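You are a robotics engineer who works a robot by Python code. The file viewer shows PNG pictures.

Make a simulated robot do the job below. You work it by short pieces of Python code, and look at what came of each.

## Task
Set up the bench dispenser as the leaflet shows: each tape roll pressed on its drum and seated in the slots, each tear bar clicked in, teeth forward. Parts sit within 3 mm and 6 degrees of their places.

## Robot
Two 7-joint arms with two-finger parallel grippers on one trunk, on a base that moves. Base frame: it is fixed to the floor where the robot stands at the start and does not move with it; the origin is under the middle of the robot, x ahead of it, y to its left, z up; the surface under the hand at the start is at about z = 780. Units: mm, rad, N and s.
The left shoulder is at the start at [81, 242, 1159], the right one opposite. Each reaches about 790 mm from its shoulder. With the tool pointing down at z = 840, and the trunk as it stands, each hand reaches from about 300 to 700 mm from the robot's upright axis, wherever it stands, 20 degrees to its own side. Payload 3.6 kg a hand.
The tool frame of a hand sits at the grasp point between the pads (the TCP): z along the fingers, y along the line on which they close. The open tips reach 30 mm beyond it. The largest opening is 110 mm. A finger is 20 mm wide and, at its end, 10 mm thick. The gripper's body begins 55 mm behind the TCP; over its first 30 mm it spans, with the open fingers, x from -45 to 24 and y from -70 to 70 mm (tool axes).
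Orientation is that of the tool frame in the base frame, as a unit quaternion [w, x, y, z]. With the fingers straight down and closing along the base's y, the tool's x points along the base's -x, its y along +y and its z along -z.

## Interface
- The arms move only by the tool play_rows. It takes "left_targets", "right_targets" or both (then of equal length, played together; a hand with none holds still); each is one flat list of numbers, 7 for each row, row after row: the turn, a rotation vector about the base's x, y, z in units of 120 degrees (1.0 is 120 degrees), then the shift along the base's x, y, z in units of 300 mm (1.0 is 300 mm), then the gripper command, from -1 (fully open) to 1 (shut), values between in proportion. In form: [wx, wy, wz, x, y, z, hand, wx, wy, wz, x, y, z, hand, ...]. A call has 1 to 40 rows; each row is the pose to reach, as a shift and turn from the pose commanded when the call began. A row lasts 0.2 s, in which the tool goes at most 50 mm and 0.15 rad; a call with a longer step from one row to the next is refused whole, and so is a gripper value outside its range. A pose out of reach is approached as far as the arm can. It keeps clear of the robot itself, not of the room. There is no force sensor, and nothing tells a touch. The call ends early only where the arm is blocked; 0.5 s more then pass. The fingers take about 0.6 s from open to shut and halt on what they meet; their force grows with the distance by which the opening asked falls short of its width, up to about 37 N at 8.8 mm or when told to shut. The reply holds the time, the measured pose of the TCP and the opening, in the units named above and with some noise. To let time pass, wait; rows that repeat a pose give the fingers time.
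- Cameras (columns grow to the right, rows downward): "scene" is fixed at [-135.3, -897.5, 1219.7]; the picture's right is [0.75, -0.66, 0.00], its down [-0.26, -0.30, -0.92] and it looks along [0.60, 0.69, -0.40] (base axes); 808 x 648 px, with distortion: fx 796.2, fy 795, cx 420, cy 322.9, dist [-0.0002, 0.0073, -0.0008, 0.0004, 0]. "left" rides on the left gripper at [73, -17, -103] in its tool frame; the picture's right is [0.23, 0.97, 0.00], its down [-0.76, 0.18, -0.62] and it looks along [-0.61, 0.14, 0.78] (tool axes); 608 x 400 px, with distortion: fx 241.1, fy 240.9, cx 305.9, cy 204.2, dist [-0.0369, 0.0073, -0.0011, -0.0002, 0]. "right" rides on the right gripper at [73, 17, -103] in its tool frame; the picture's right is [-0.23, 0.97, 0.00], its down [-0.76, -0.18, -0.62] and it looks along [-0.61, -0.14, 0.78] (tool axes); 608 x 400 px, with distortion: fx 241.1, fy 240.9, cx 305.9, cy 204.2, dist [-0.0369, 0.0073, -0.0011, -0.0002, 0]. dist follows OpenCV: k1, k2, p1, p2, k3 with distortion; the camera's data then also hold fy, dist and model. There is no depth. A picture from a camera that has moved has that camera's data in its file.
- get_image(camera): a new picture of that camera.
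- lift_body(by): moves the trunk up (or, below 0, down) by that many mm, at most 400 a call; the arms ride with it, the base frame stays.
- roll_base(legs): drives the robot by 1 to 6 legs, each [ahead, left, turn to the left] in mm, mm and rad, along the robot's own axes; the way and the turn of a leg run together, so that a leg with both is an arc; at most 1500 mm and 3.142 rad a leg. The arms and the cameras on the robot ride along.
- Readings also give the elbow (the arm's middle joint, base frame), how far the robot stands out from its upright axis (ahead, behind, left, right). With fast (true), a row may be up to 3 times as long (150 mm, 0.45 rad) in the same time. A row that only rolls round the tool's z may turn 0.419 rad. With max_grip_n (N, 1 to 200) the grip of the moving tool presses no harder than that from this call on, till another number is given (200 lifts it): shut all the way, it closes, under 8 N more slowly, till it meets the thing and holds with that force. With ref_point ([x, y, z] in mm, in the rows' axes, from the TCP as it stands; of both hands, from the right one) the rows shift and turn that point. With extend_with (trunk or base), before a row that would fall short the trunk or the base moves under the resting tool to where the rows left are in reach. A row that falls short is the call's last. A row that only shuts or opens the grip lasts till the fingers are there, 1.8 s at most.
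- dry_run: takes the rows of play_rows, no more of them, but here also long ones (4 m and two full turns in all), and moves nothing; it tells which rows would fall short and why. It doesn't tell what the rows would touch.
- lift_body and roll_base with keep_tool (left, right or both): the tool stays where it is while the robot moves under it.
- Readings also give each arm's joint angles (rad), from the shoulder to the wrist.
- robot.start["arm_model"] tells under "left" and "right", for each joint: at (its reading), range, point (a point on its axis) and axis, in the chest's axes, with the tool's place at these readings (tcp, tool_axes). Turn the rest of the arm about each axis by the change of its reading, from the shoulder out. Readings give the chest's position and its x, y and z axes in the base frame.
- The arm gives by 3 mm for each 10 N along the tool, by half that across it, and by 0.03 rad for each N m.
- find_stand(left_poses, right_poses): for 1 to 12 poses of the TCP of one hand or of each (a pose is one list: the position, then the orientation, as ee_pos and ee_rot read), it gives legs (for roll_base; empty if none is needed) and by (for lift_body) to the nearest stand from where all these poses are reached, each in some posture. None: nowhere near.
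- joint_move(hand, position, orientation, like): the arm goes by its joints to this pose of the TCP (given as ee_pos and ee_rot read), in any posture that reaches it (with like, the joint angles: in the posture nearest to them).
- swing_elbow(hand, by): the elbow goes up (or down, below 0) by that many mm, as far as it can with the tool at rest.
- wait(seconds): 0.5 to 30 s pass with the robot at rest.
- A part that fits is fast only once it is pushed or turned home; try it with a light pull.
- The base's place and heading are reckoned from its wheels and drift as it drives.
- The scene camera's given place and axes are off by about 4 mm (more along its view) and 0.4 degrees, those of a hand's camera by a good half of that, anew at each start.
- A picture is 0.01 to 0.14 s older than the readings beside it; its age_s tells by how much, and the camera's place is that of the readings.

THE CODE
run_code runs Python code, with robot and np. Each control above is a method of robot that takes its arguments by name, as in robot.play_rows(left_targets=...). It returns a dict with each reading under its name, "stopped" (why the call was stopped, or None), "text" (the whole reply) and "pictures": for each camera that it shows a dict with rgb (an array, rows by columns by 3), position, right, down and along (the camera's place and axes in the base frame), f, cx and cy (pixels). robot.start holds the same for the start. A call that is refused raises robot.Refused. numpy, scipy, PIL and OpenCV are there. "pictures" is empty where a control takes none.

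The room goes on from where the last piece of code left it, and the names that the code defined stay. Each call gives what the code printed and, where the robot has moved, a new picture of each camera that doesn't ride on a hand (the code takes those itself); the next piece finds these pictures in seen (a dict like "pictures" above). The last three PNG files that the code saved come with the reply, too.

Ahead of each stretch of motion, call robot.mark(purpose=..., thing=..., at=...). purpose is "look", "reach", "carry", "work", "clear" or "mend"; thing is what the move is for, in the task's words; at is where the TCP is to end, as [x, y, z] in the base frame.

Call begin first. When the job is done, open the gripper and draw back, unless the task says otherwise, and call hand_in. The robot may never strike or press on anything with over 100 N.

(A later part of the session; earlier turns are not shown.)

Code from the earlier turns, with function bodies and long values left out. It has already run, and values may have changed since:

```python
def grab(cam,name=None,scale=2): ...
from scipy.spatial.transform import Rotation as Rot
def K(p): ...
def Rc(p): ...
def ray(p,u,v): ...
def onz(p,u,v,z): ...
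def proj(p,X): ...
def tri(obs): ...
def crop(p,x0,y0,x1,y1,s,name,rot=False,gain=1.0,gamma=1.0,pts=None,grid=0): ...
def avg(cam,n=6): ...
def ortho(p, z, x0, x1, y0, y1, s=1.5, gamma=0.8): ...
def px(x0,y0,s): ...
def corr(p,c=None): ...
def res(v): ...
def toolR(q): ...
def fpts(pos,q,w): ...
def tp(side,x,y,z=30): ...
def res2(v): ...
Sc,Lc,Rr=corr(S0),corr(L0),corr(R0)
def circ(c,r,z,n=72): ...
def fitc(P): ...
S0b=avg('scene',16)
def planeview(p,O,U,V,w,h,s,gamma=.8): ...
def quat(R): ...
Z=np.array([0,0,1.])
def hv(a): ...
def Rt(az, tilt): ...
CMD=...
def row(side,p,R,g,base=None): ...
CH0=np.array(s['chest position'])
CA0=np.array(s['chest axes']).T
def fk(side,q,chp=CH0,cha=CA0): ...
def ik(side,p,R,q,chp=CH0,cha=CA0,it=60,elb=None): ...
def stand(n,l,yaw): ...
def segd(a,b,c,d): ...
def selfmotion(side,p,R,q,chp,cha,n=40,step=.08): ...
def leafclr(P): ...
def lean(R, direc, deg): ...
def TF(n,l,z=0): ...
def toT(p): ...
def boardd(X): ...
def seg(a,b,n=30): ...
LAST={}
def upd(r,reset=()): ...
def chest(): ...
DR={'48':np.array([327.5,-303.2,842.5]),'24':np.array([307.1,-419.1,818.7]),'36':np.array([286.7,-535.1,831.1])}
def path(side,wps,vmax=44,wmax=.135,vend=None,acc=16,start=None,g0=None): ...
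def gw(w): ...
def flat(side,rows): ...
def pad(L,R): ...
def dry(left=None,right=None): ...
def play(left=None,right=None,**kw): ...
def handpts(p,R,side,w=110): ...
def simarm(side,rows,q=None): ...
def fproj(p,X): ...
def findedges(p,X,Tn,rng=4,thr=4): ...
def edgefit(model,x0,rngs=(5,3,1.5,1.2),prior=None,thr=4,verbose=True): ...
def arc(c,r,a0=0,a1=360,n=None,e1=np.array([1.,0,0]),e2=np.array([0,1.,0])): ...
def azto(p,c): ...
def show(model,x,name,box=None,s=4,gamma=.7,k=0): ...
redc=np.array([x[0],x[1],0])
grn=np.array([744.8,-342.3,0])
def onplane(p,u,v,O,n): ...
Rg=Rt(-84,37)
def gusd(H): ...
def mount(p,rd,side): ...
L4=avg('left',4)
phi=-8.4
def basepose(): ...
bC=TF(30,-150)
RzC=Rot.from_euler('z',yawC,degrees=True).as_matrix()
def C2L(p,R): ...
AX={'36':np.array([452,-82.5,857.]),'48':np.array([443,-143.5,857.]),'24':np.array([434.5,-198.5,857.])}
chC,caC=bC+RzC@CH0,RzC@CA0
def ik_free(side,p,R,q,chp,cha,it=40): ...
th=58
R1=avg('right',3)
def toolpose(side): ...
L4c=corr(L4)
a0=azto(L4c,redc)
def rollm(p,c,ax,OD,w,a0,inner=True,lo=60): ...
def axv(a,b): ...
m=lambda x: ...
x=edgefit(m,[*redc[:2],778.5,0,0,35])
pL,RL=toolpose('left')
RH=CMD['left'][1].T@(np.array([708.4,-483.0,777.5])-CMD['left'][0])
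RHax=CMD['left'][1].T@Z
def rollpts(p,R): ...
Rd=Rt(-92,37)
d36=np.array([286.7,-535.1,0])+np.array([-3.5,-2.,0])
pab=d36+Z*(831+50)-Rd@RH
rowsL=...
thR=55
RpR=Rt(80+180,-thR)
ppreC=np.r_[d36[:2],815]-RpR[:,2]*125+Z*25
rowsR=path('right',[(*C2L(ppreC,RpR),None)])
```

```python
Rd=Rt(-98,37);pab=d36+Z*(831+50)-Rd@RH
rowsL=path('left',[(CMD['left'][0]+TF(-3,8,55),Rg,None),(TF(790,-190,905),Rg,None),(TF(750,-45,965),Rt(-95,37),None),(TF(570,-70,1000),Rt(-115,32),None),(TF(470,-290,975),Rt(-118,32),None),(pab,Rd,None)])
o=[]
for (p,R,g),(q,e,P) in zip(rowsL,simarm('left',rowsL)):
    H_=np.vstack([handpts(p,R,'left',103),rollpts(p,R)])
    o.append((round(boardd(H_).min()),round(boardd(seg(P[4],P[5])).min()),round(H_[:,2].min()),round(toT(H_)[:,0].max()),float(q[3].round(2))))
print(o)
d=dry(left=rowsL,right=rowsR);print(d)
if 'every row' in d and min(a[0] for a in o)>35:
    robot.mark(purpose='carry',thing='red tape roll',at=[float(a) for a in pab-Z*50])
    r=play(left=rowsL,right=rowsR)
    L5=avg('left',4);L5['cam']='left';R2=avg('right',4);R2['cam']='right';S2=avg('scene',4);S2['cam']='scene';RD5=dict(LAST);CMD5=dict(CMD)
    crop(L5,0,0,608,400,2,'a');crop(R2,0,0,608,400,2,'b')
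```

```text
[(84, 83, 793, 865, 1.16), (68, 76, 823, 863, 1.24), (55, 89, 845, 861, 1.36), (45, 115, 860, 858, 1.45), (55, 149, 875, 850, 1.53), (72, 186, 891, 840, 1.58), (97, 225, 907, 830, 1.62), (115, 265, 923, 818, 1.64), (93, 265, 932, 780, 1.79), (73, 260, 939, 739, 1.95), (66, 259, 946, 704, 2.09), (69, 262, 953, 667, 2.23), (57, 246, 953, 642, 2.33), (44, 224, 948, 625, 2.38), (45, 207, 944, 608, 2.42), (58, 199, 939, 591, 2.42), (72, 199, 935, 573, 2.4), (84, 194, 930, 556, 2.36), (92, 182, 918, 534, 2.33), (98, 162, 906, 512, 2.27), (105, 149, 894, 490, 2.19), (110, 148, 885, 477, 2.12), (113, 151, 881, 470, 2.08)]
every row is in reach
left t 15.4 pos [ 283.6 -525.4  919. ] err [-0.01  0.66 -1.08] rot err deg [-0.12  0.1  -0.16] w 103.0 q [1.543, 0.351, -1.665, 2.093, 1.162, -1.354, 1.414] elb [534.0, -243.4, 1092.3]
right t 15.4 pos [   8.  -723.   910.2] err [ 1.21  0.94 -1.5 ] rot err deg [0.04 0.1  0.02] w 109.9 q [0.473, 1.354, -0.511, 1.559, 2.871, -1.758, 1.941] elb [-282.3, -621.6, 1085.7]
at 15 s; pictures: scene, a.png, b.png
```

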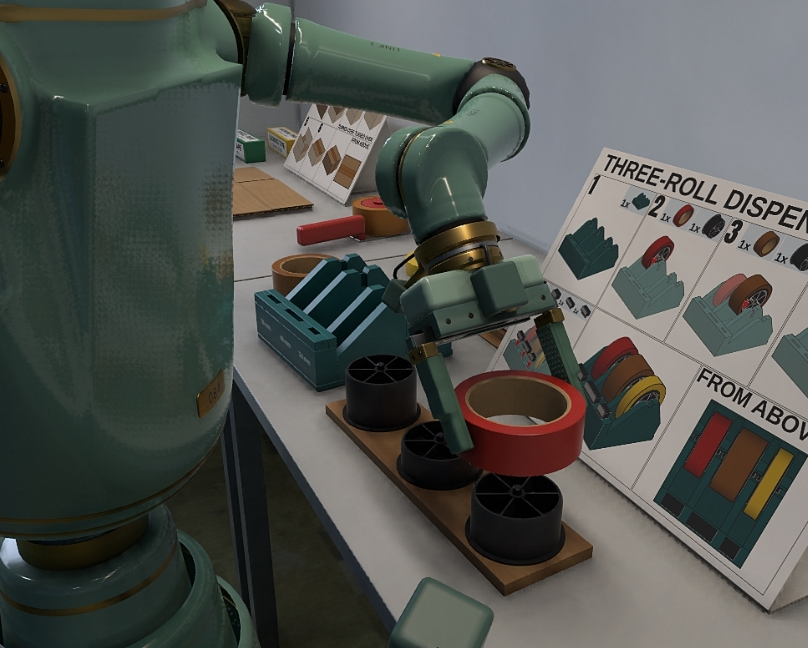

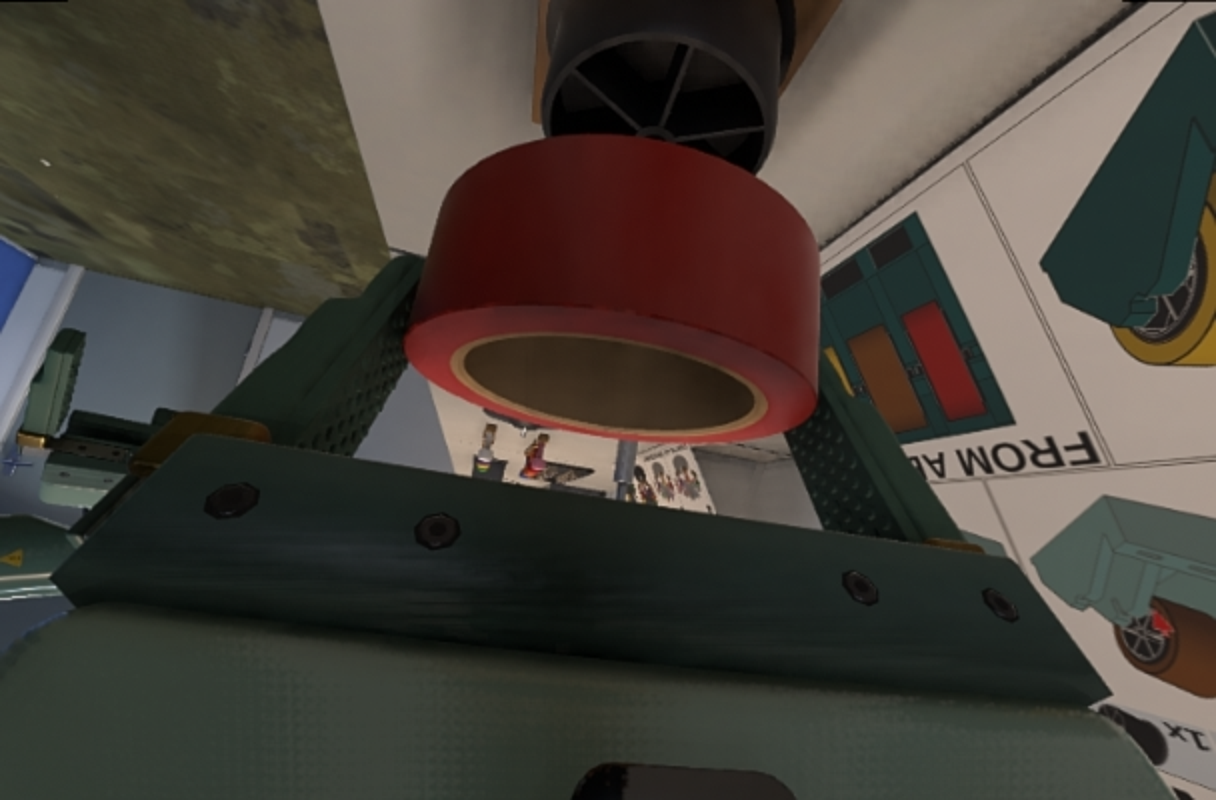

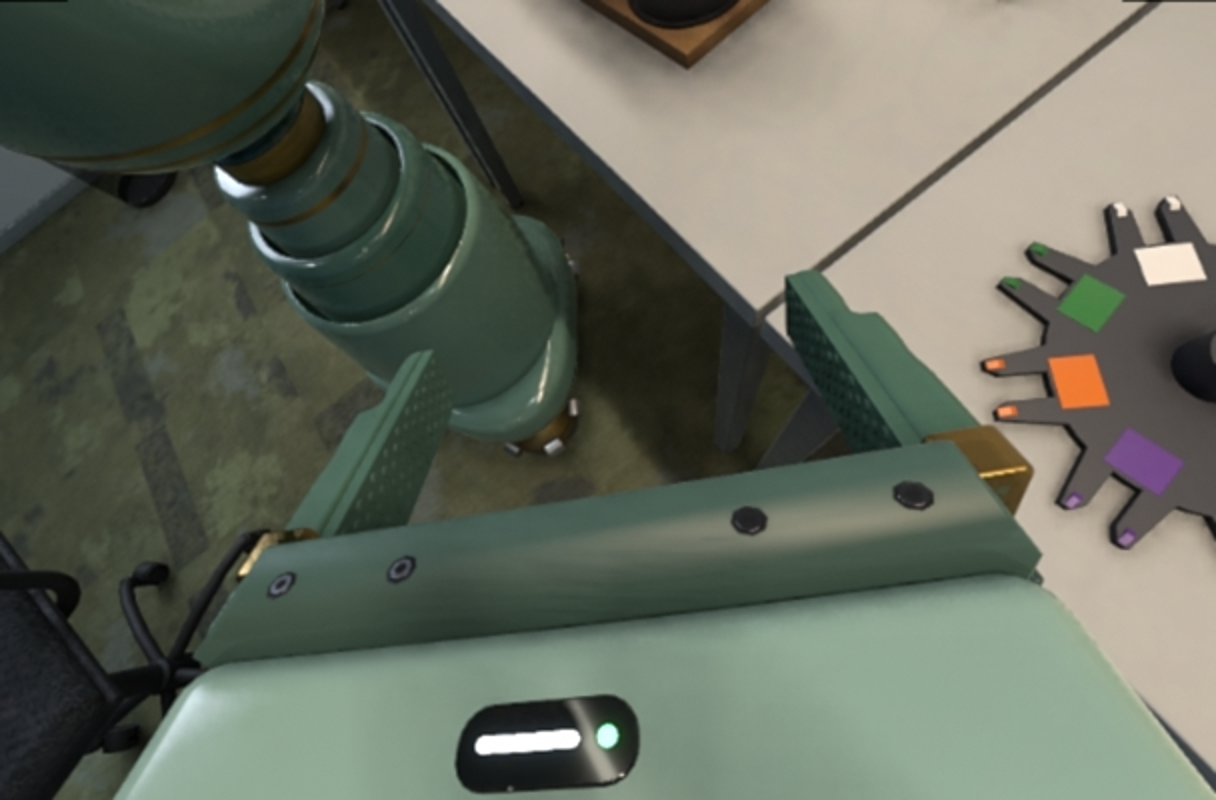

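```python
R2c=corr(R2);print('casters',[toT(onz(R2c,u/2,v/2,30)).round() for u,v in[(150,573),(122,740),(150,188)]],'seat',[toT(onz(R2c,u/2,v/2,480)).round() for u,v in[(115,705),(0,540)]],'arm',toT(onz(R2c,35,295,680)).round())
def sil(p,c,ax,r,h0,h1,n=6):
    v=p['position']-c;v=v-ax*(v@ax);D=np.linalg.norm(v);v/=D;w=np.cross(ax,v);ca=r/D;sa=np.sqrt(1-ca*ca)
    X=np.vstack([c+r*(ca*v+sg*sa*w)+np.linspace(h0,h1,n)[:,None]*ax for sg in(-1,1)]);return X,np.tile(ax,(len(X),1))
S2c=corr(S2);L5c=corr(L5)
# drum size from the scene picture without roll
S0c=corr(S0b)
def drumm(p,c,H,ri,rf=42,rb=38,top=(0,360),fl=True):
    a0=azto(p,c)
    M=[(p,*arc(c+Z*H,ri,a0+top[0],a0+top[1]))]
    if fl:M+=[(p,*arc(c,rf,a0-75,a0+75)),(p,*sil(p,c,Z,rb,12,H-8))]
    return M
for k in DR:
    m=lambda x:drumm(S0c,np.array([x[0],x[1],791.3]),x[2],x[3],x[4],x[5],top=(100,260) if k!='x' else (0,360))+[(S0c,*arc(np.array([x[0],x[1],791.3+x[2]]),x[3],azto(S0c,x)-70,azto(S0c,x)+70))]
    x=edgefit(m,[*DR[k][:2],DR[k][2]-791.3,34,42,38],rngs=(1.5,1.2,1));print(k,x)
show(m,x,'a')
crop(S2,430,350,610,590,6,'b',gamma=.6,grid=20)
crop(L5,190,0,430,230,6,'c',gamma=.6,grid=20)
```

```text
casters [array([-965.,    2.,   30.]), array([-1164.,  -309.,    30.]), array([-557., 1214.,   30.])] seat [array([-557., -461.,  480.]), array([-674., -117.,  480.])] arm [-303. -444.  680.]
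n 101 of 102 med 0.1 rms 0.14 sd [0.32 0.41 0.27 0.1  0.35 0.15]
48 [ 327.04 -303.57   51.71   33.61   42.07   37.56]
code29:3: RuntimeWarning: invalid value encountered in sqrt
  v=p['position']-c;v=v-ax*(v@ax);D=np.linalg.norm(v);v/=D;w=np.cross(ax,v);ca=r/D;sa=np.sqrt(1-ca*ca)
n 99 of 102 med 0.11 rms 0.26 sd [0.31 0.33 0.29 0.11 0.32 0.12]
24 [ 306.66 -419.67   28.4    34.21   41.89   37.37]
n 97 of 102 med 0.1 rms 0.26 sd [0.24 0.21 0.23 0.1  0.22 0.13]
36 [ 286.43 -535.51   40.85   34.58   41.96   37.4 ]
at 15 s; pictures: a.png, b.png, c.png
```

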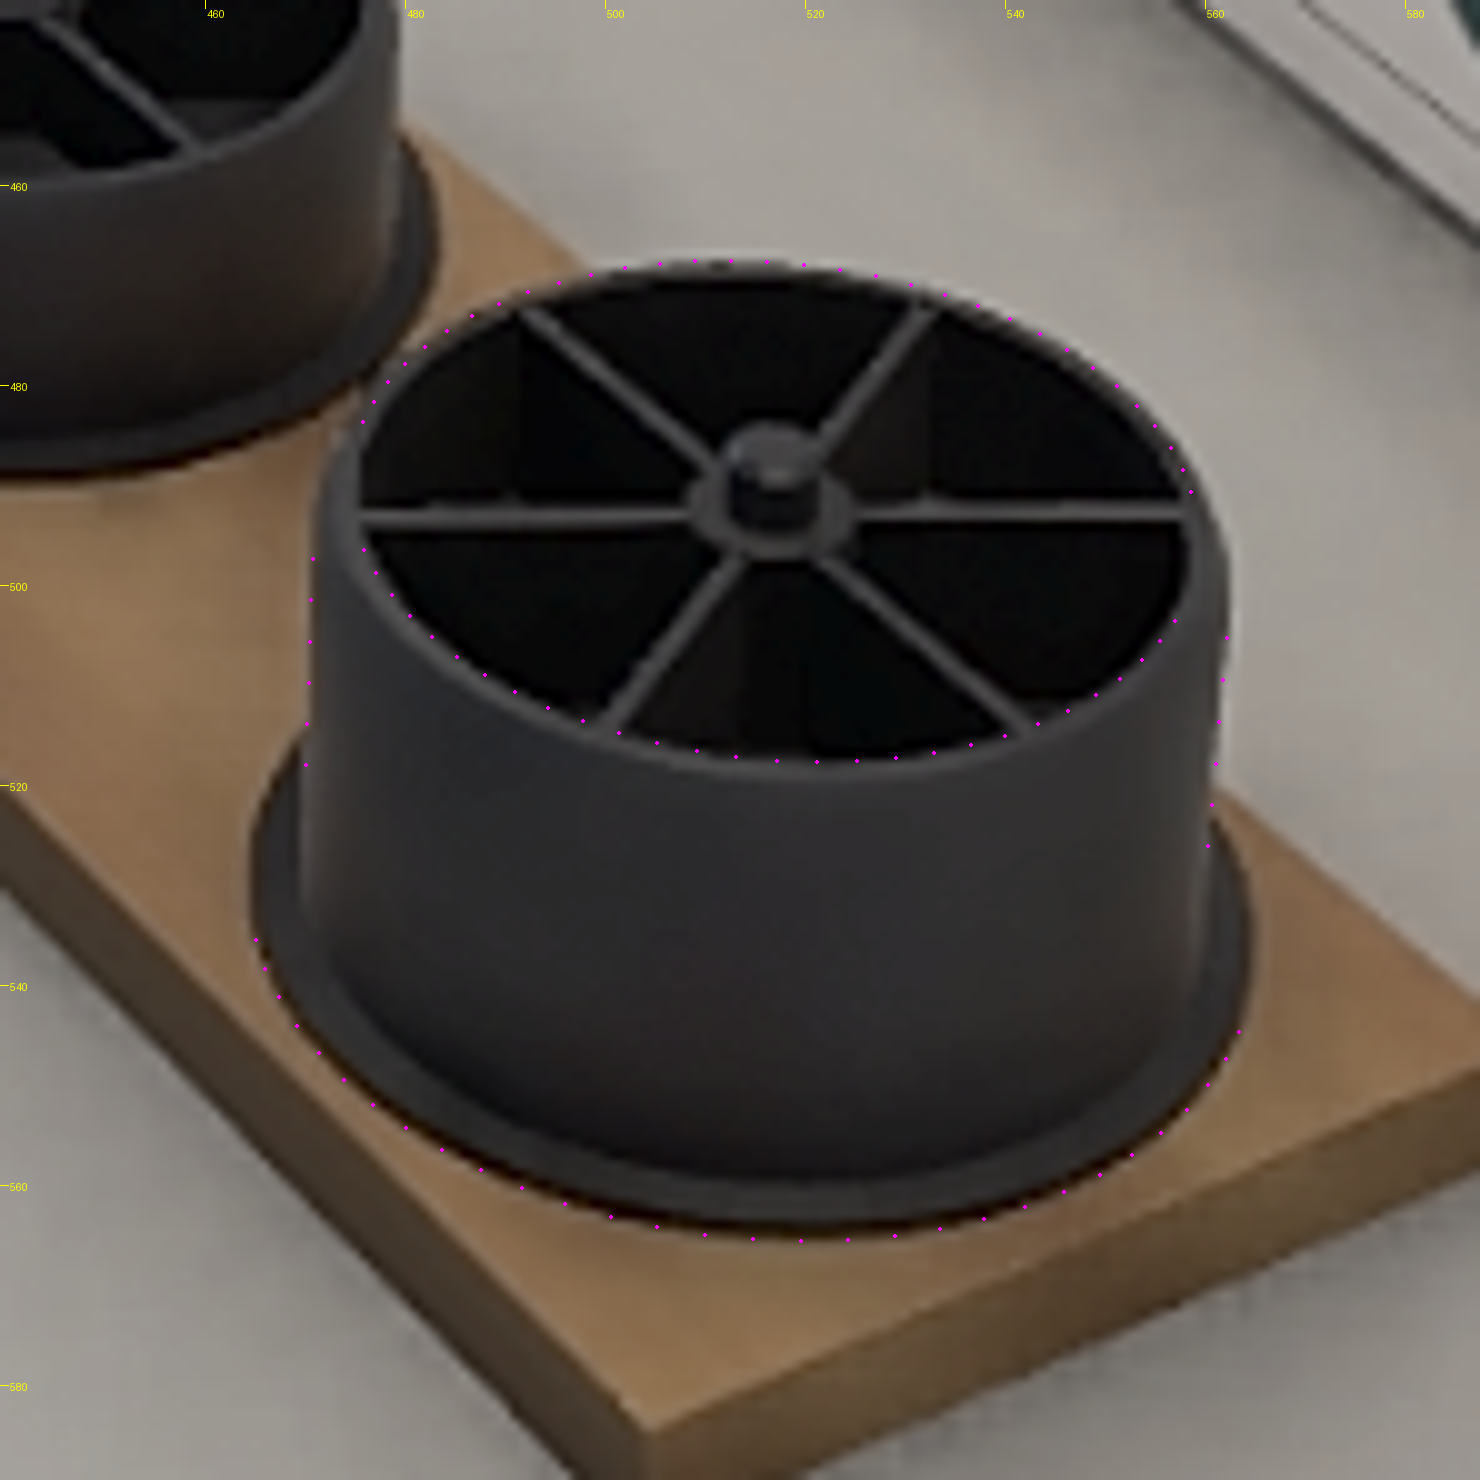

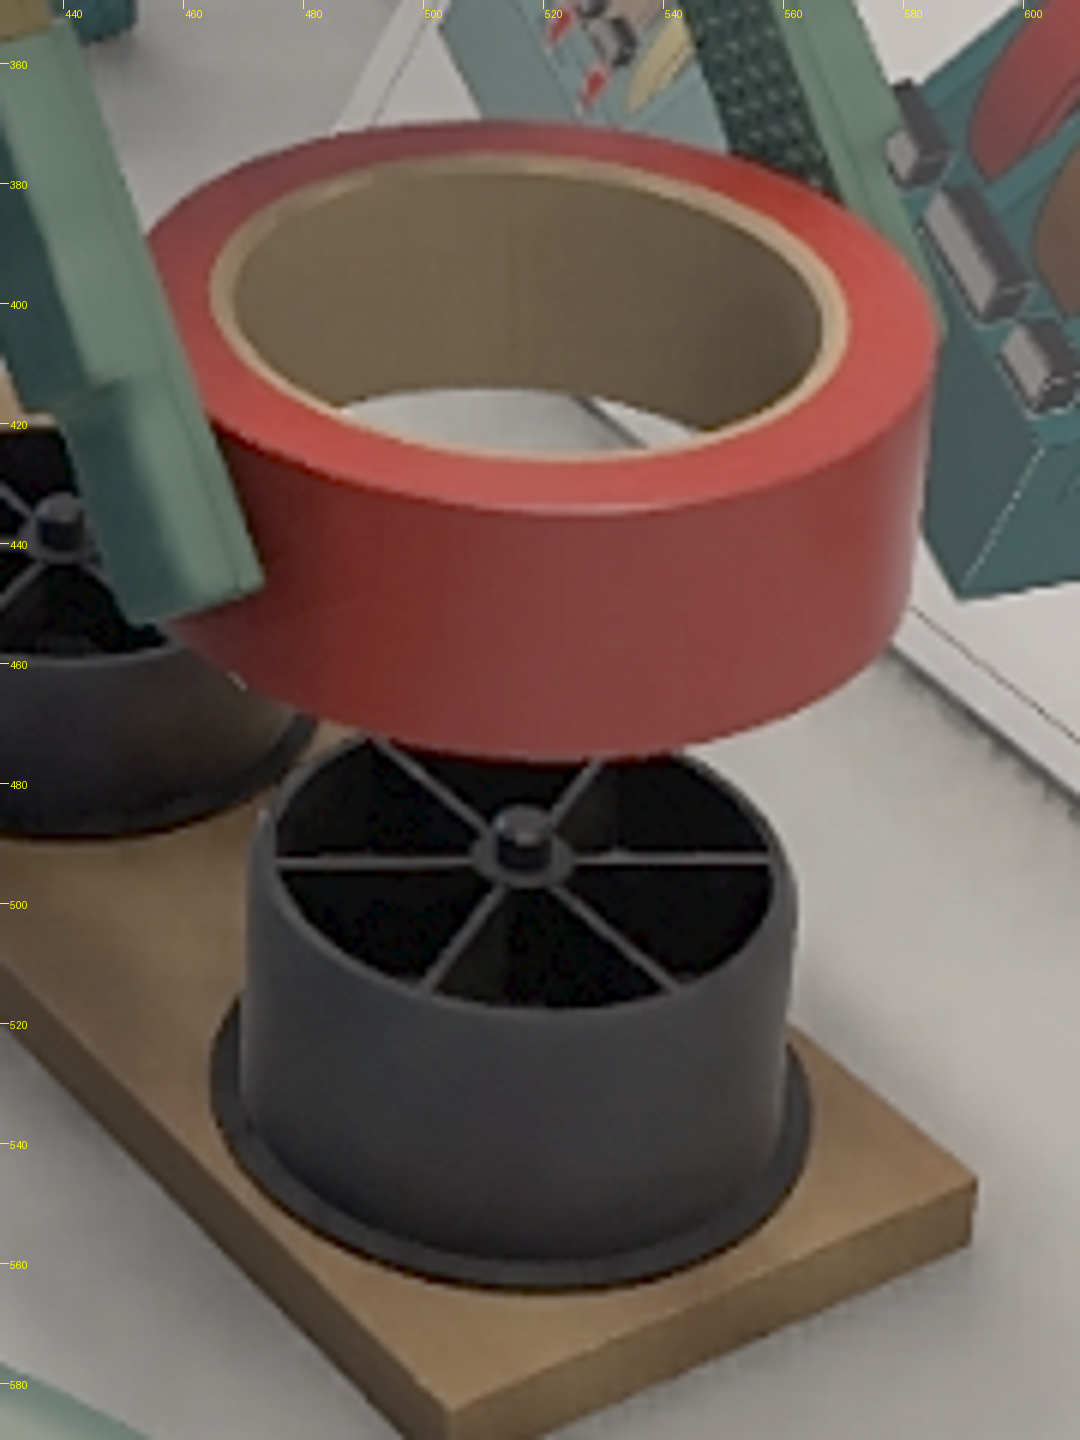

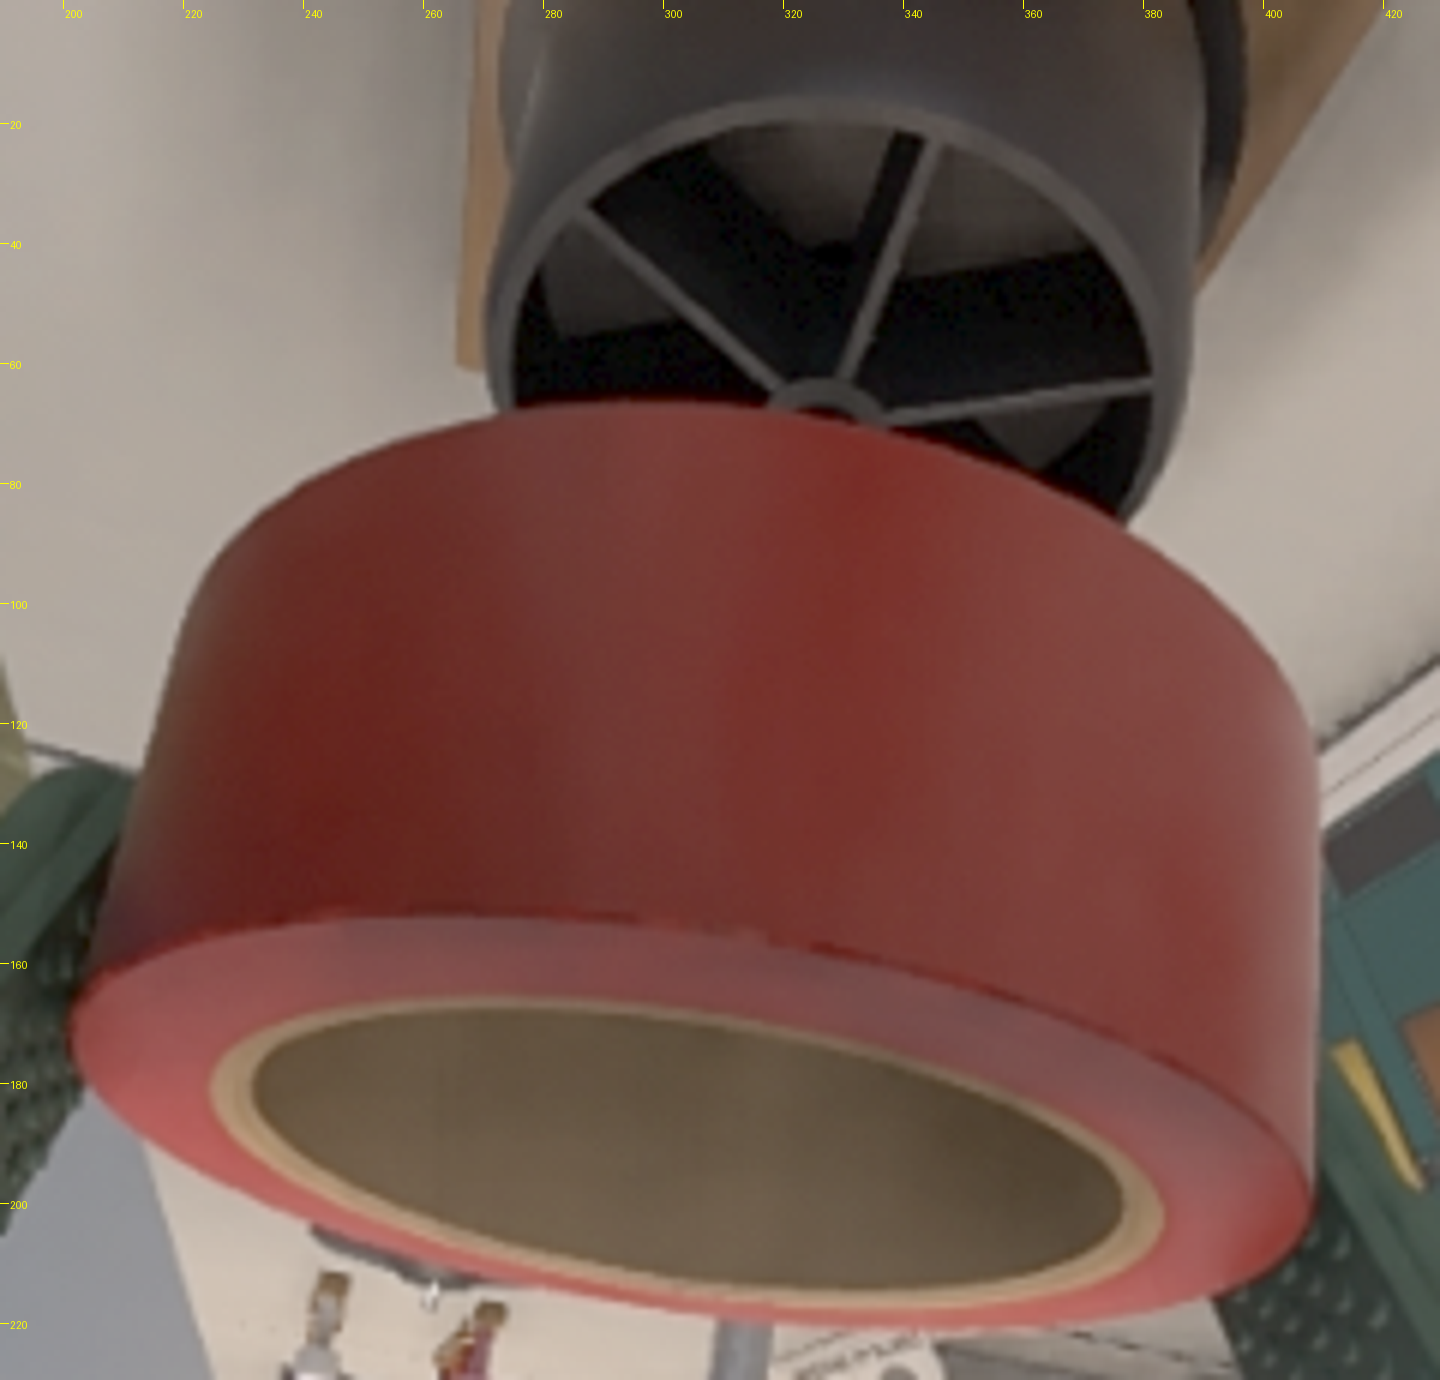

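```python
def shift(p,t,w=None):
    q=dict(p);q['position']=p['position']+np.array(t)
    if w is not None:
        R=np.array([p['right'],p['down'],p['along']])@Rot.from_rotvec(w).as_matrix().T;q['right'],q['down'],q['along']=R
    return q
def basis(ax):
    e1=np.cross([0,1.,0],ax) if abs(ax[1])<.7 else np.cross(Z,ax)
    e1/=np.linalg.norm(e1);return dict(e1=e1,e2=np.cross(ax,e1))
def m(x):
    c=x[:3];ax=axv(x[3],x[4]);B=basis(ax);dc=np.array([x[5],x[6],791.3]);Lq=shift(L5c,x[7:10]);OD=x[10];w=x[11];ri=x[12];H=x[13]
    aS=azto(S2c,c);aL=azto(L5c,c)
    M=[(S2c,*arc(c+ax*36,38.1,**B)),(S2c,*arc(c+ax*(36+w)/2,OD/2,aS+70,aS+230,**B)),(S2c,*arc(c+ax*(36-w)/2,OD/2,aS-50,aS+75,**B)),(S2c,*arc(c,38.1,aS+150,aS+210,**B))]
    M+=[(S2c,*arc(dc+Z*H,ri,aS-100,aS+100)),(S2c,*arc(dc,42,aS-75,aS+75)),(S2c,*sil(S2c,dc,Z,37.45,12,30))]
    M+=[(Lq,*arc(c+ax*36,38.1,**B)),(Lq,*arc(c+ax*(36-w)/2,OD/2,aL-60,aL+60,**B)),(Lq,*sil(Lq,c,ax,OD/2,4,30))]
    M+=[(Lq,*arc(dc+Z*H,ri,aL-80,aL+90)),(Lq,*sil(Lq,dc,Z,37.45,15,33))]
    return M
c0=pab+Rd@RH
x0=[286.4,-535.5,881,0,0,286.4,-535.5,3,2,2,104.3,35,34,40.3]
x=edgefit(m,x0,rngs=(6,4,2,1.2,1),prior=lambda x:[x[7]/5,x[8]/5,x[9]/5]);print(x,'\noffset',x[:2]-x[5:7],'tilt',np.degrees(x[3:5]),'gap',x[2]-791.3-x[13],c0)
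show(m,x,'a');show(m,x,'b',k=1)
```

```text
Traceback (most recent call last):
  File "code30", line 19, in <module>
    x=edgefit(m,x0,rngs=(6,4,2,1.2,1),prior=lambda x:[x[7]/5,x[8]/5,x[9]/5]);print(x,'\noffset',x[:2]-x[5:7],'tilt',np.degrees(x[3:5]),'gap',x[2]-791.3-x[13],c0)
  File "code20", line 31, in edgefit
    so=least_squares(f,x,loss='soft_l1' if rng>2 else 'cauchy',f_scale=.4,x_scale='jac');x=so.x
  File "code20", line 28, in f
    r=[((fproj(p,X)-e)*nn).sum(1)[ok] for (p,X,T_),(e,nn,ok) in zip(model(x),E)]
         ~~~~~~~~~~^~
ValueError: operands could not be broadcast together with shapes (23,2) (24,2)
at 15 s; pictures: none, as the robot has not moved
```

```python
def arc(c,r,a0=0,a1=360,n=None,e1=np.array([1.,0,0]),e2=np.array([0,1.,0])):
    sp=round(abs(a1-a0),3);n=n or max(4,int(sp/5));a=np.radians(np.linspace(a0,a1,n,endpoint=sp<360))[:,None]
    return np.array(c)+r*(np.cos(a)*e1+np.sin(a)*e2),-np.sin(a)*e1+np.cos(a)*e2
x=edgefit(m,x0,rngs=(6,4,2,1.2,1),prior=lambda x:[x[7]/5,x[8]/5,x[9]/5]);print(x,'\noffset',x[:2]-x[5:7],'tilt',np.degrees(x[3:5]),'gap',x[2]-791.3-x[13],c0)
show(m,x,'a');show(m,x,'b',k=1)
```

```text
n 347 of 377 med 0.14 rms 0.3 sd [0.12 0.11 0.1  0.   0.   0.09 0.08 0.11 0.15 0.13 0.16 0.16 0.08 0.14]
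[ 283.57 -533.06  882.47   -0.     -0.    286.46 -535.49    1.51    3.      2.87  104.45   34.22   34.01   40.27] 
offset [-2.89  2.44] tilt [-0.24 -0.24] gap 50.89566455147375 [ 283.2 -537.1  881. ]
at 15 s; pictures: a.png, b.png
```

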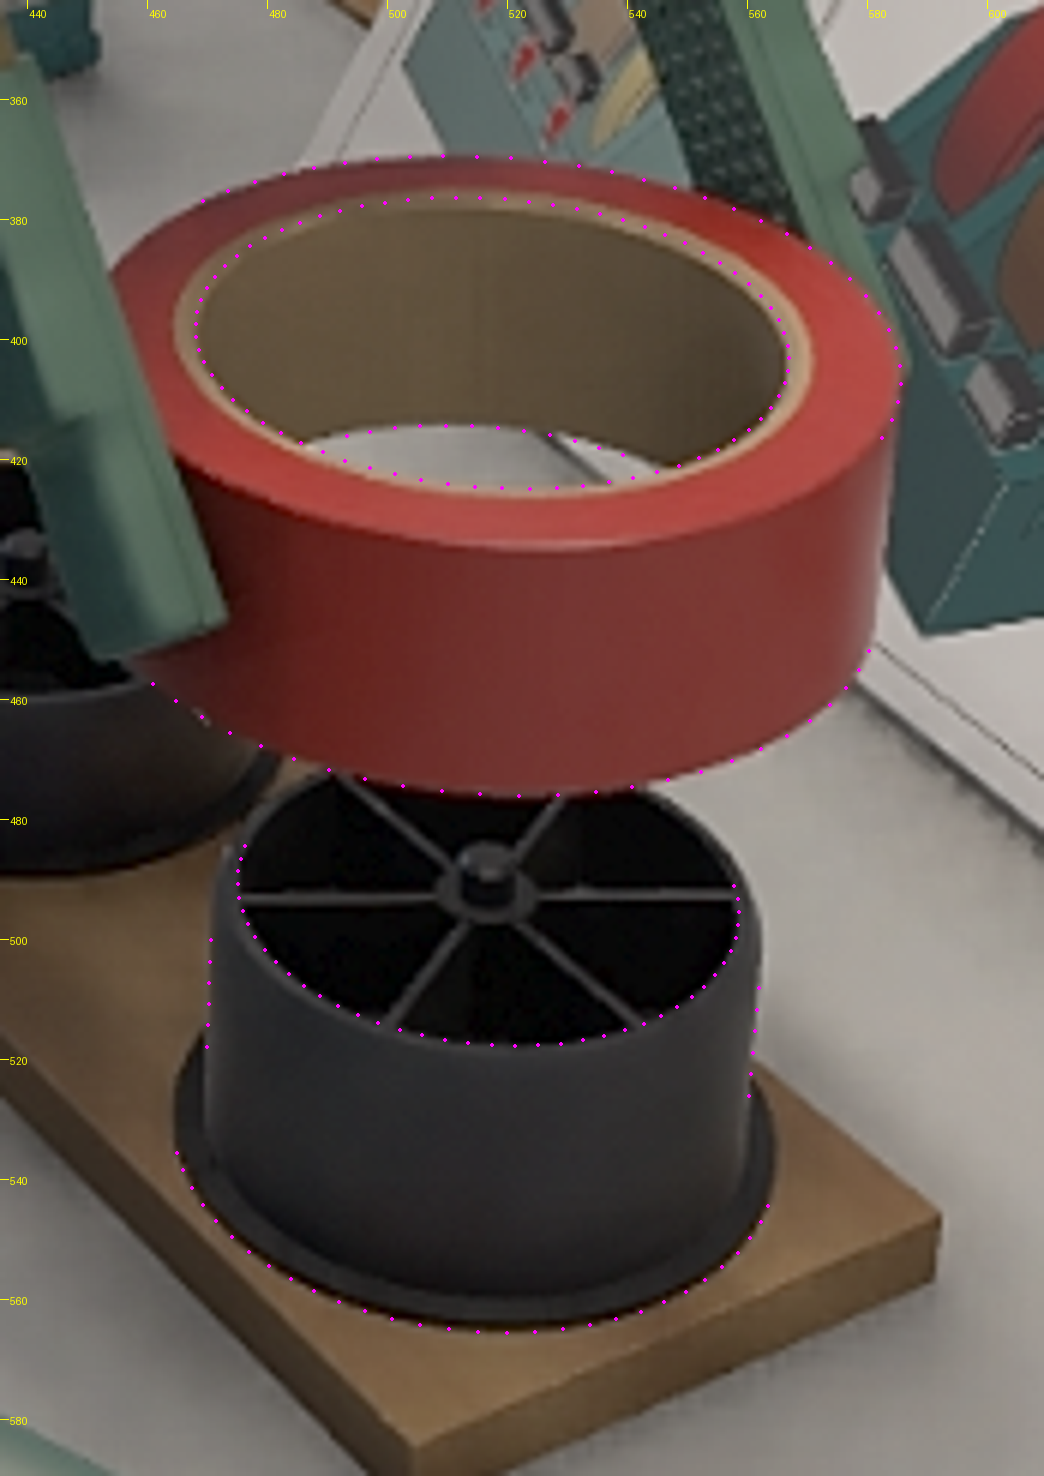

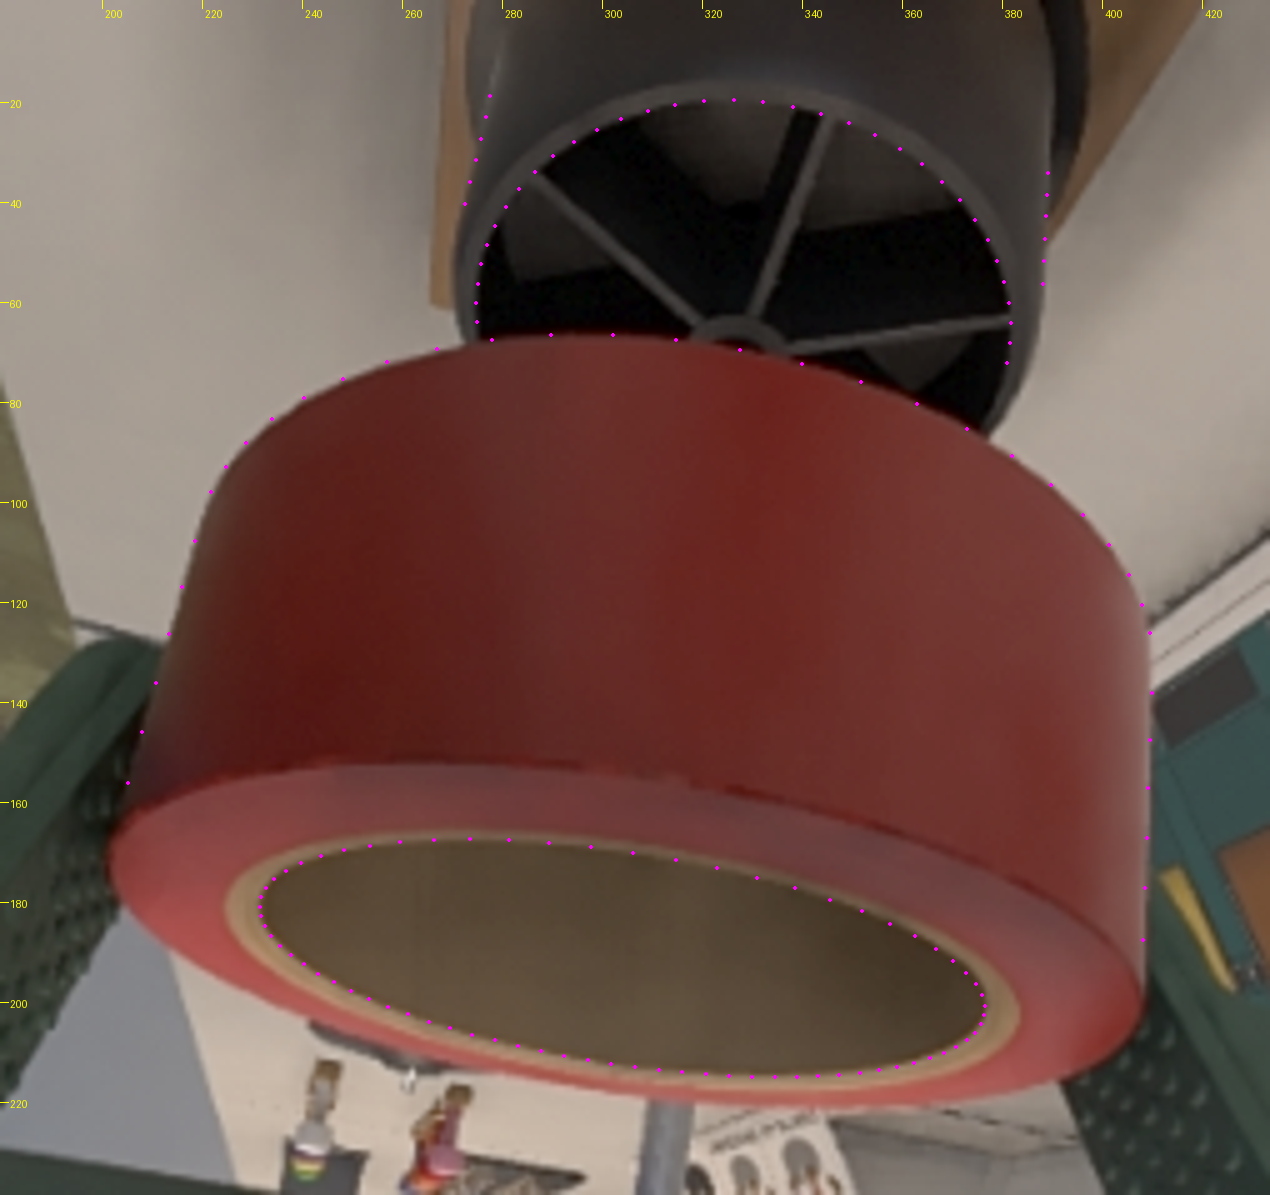

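```python
p0=CMD['left'][0]+np.array([2.9,-2.4,0])
robot.mark(purpose='work',thing='red tape roll on its drum',at=[float(a) for a in p0-Z*89])
rows=path('left',[(p0-Z*25,Rd,None),(p0-Z*93.5,Rd,None)],vmax=14,acc=8,vend=3)
print(len(rows))
r=play(left=rows)
S3=avg('scene',4);S3['cam']='scene';L6=avg('left',4);L6['cam']='left'
crop(S3,420,400,620,610,6,'a',gamma=.6,grid=20);crop(L6,120,0,500,260,4,'b',gamma=.6,grid=20)
```

```text
10
left t 17.7 pos [ 286.9 -529.6  830.5] err [ 0.39 -1.14  3.92] rot err deg [-0.2   0.03 -0.13] w 103.0 q [1.34, 0.344, -1.735, 1.944, 0.901, -1.208, 1.321] elb [517.6, -228.1, 1032.2]
at 18 s; pictures: scene, a.png, b.png
```

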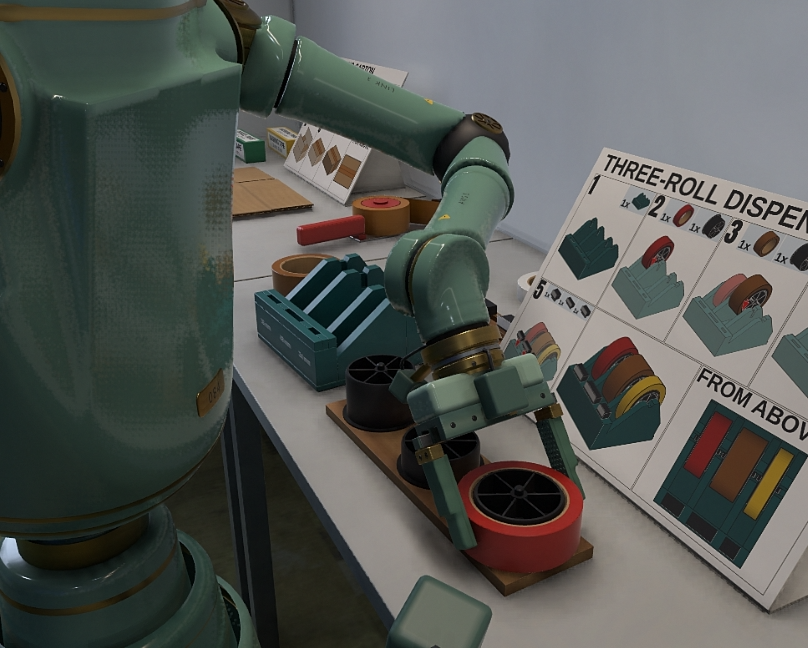

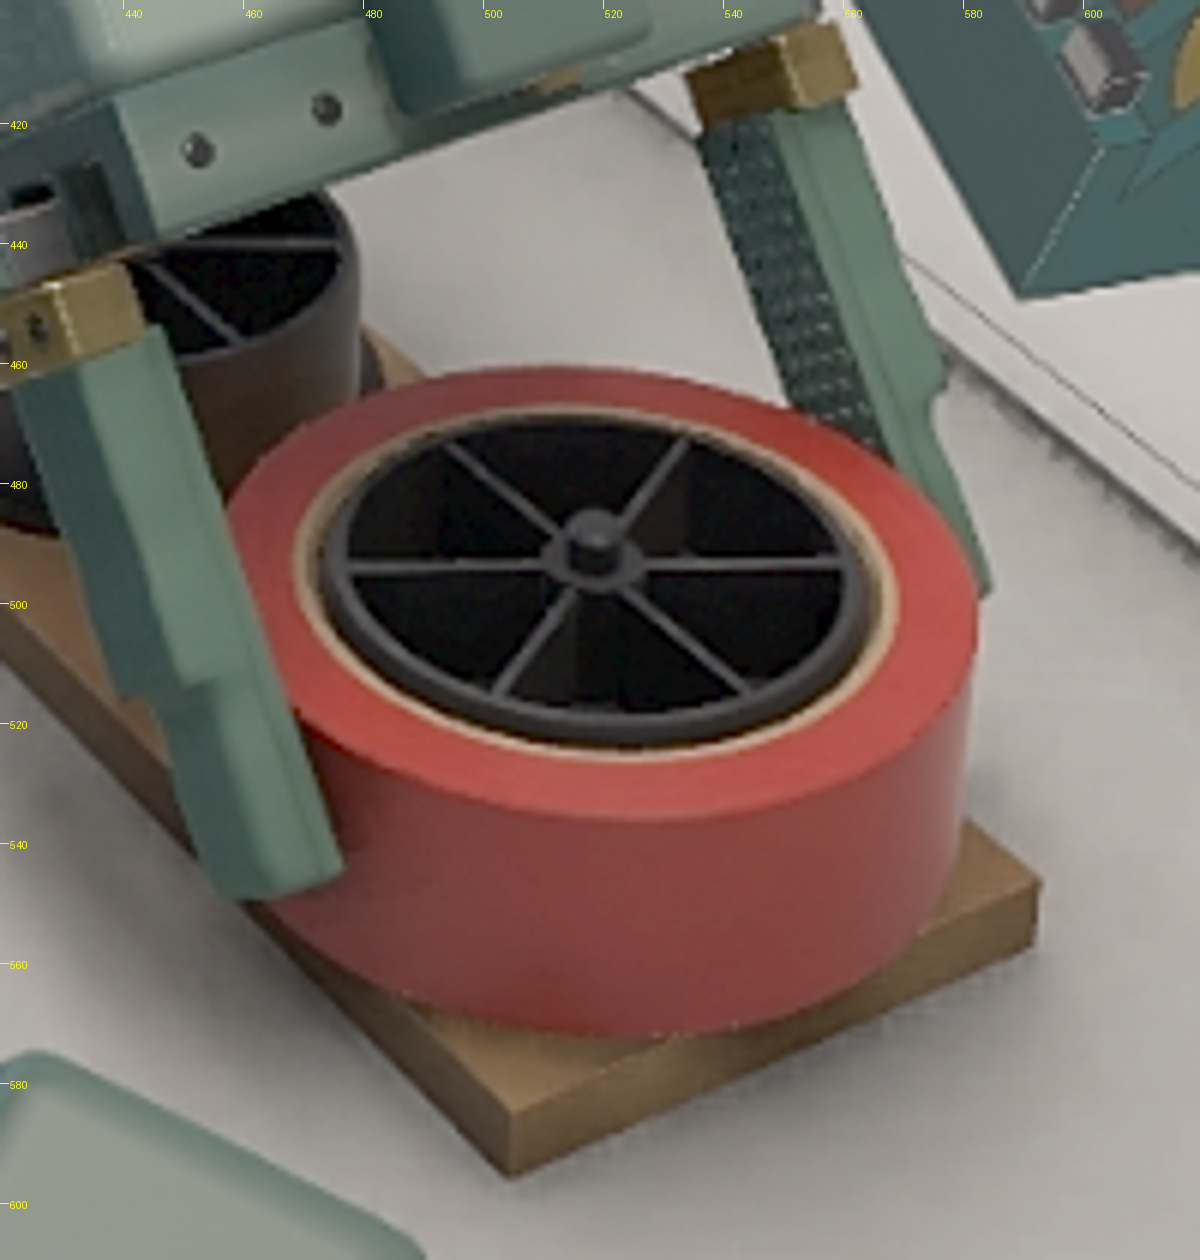

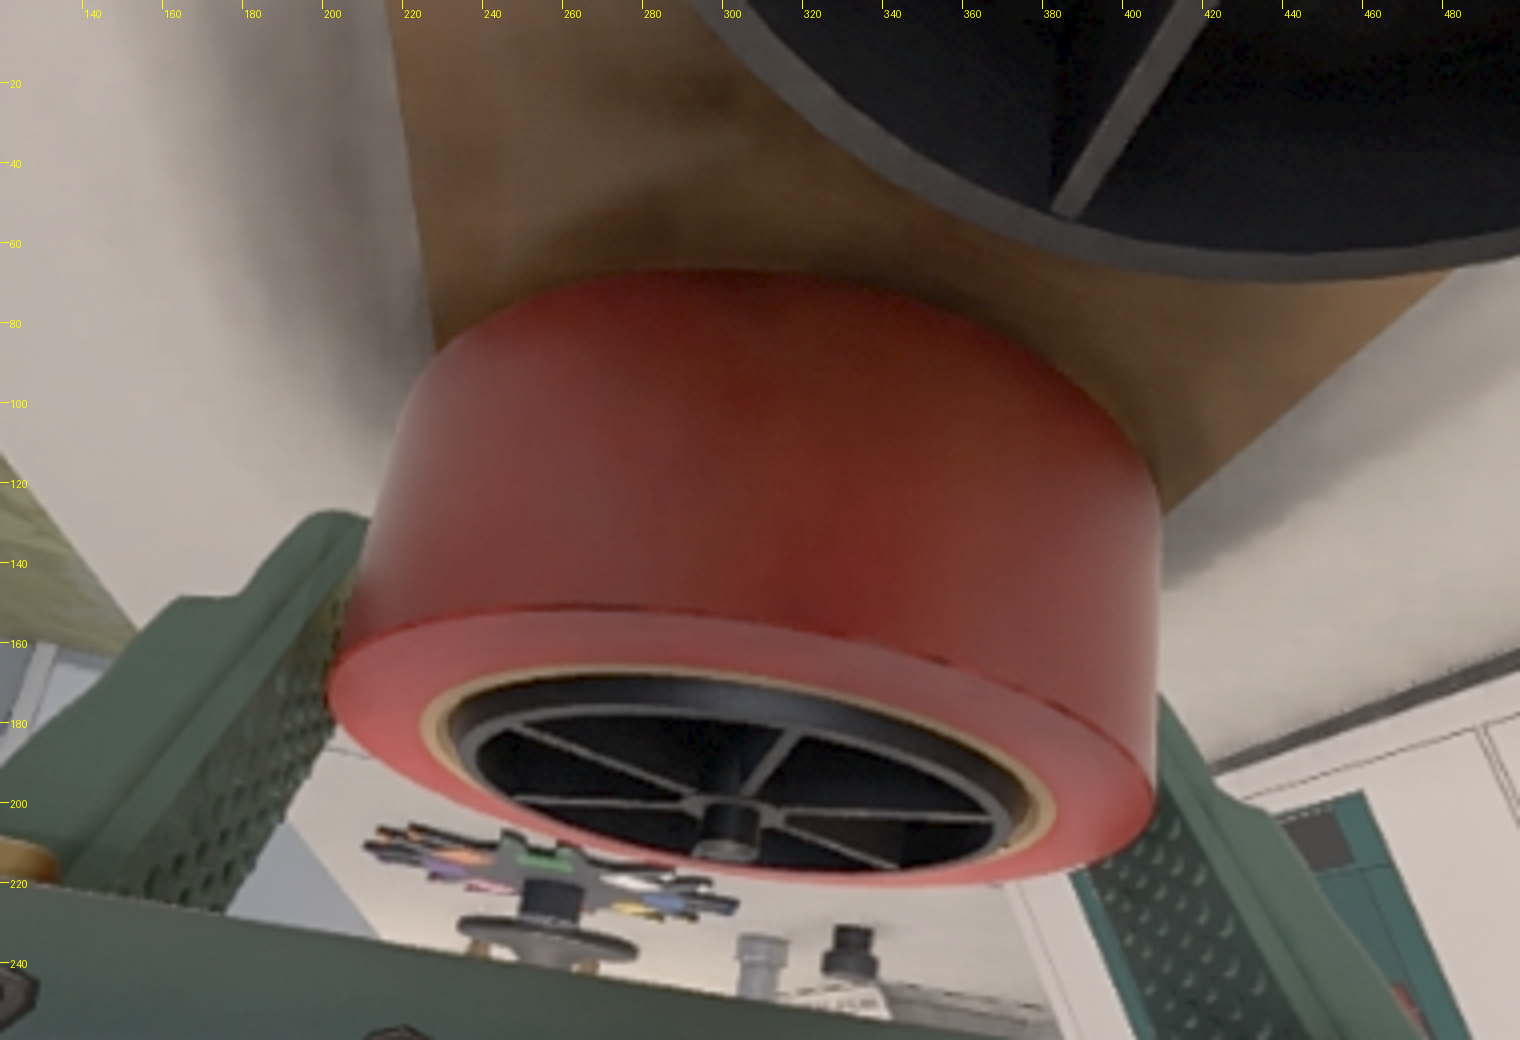

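```python
def seatfit(Sp,Lp,c0,w,OD,x_l=(1.5,3,2.9),arcs=(70,230)):
    def m(x):
        c=x[:3];dc=np.array([x[3],x[4],x[5]]);aS=azto(Sp,c)
        M=[(Sp,*arc(c+Z*w,41.2,aS-100,aS+100)),(Sp,*arc(c+Z*(w-.9),OD/2,aS+arcs[0],aS+arcs[1])),(Sp,*arc(c+Z*.9,OD/2,aS-40,aS+70)),(Sp,*arc(dc,34,aS-100,aS+100))]
        if Lp is not None:
            Lq=shift(Lp,x[6:9]);aL=azto(Lq,c)
            M+=[(Lq,*arc(c+Z*w,41.2,aL-110,aL+110)),(Lq,*arc(c+Z*.9,OD/2,aL-60,aL+60)),(Lq,*arc(dc,34,aL-110,aL+110)),(Lq,*arc(dc,34,aL+120,aL+240))]
        return M
    x=edgefit(m,[*c0,*c0[:2],c0[2]+w+2,*x_l],rngs=(3,2,1.2,1),prior=lambda x:[x[6]/5,x[7]/5,x[8]/5,(x[0]-x[3])/.5,(x[1]-x[4])/.5])
    print(x,'drum above roll',x[5]-x[2]-w);return m,x
m,x=seatfit(corr(S3),corr(L6),[287,-536.5,793.5],36,104.45)
show(m,x,'a');show(m,x,'b',k=1)
```

```text
n 267 of 270 med 0.17 rms 0.25 sd [0.5  0.4  0.47 0.49 0.4  0.48 0.5  0.41 0.47]
[ 287.36 -536.75  792.96  287.4  -536.7   831.08    2.96    1.79    2.2 ] drum above roll 2.1205723300200816
at 18 s; pictures: a.png, b.png
```

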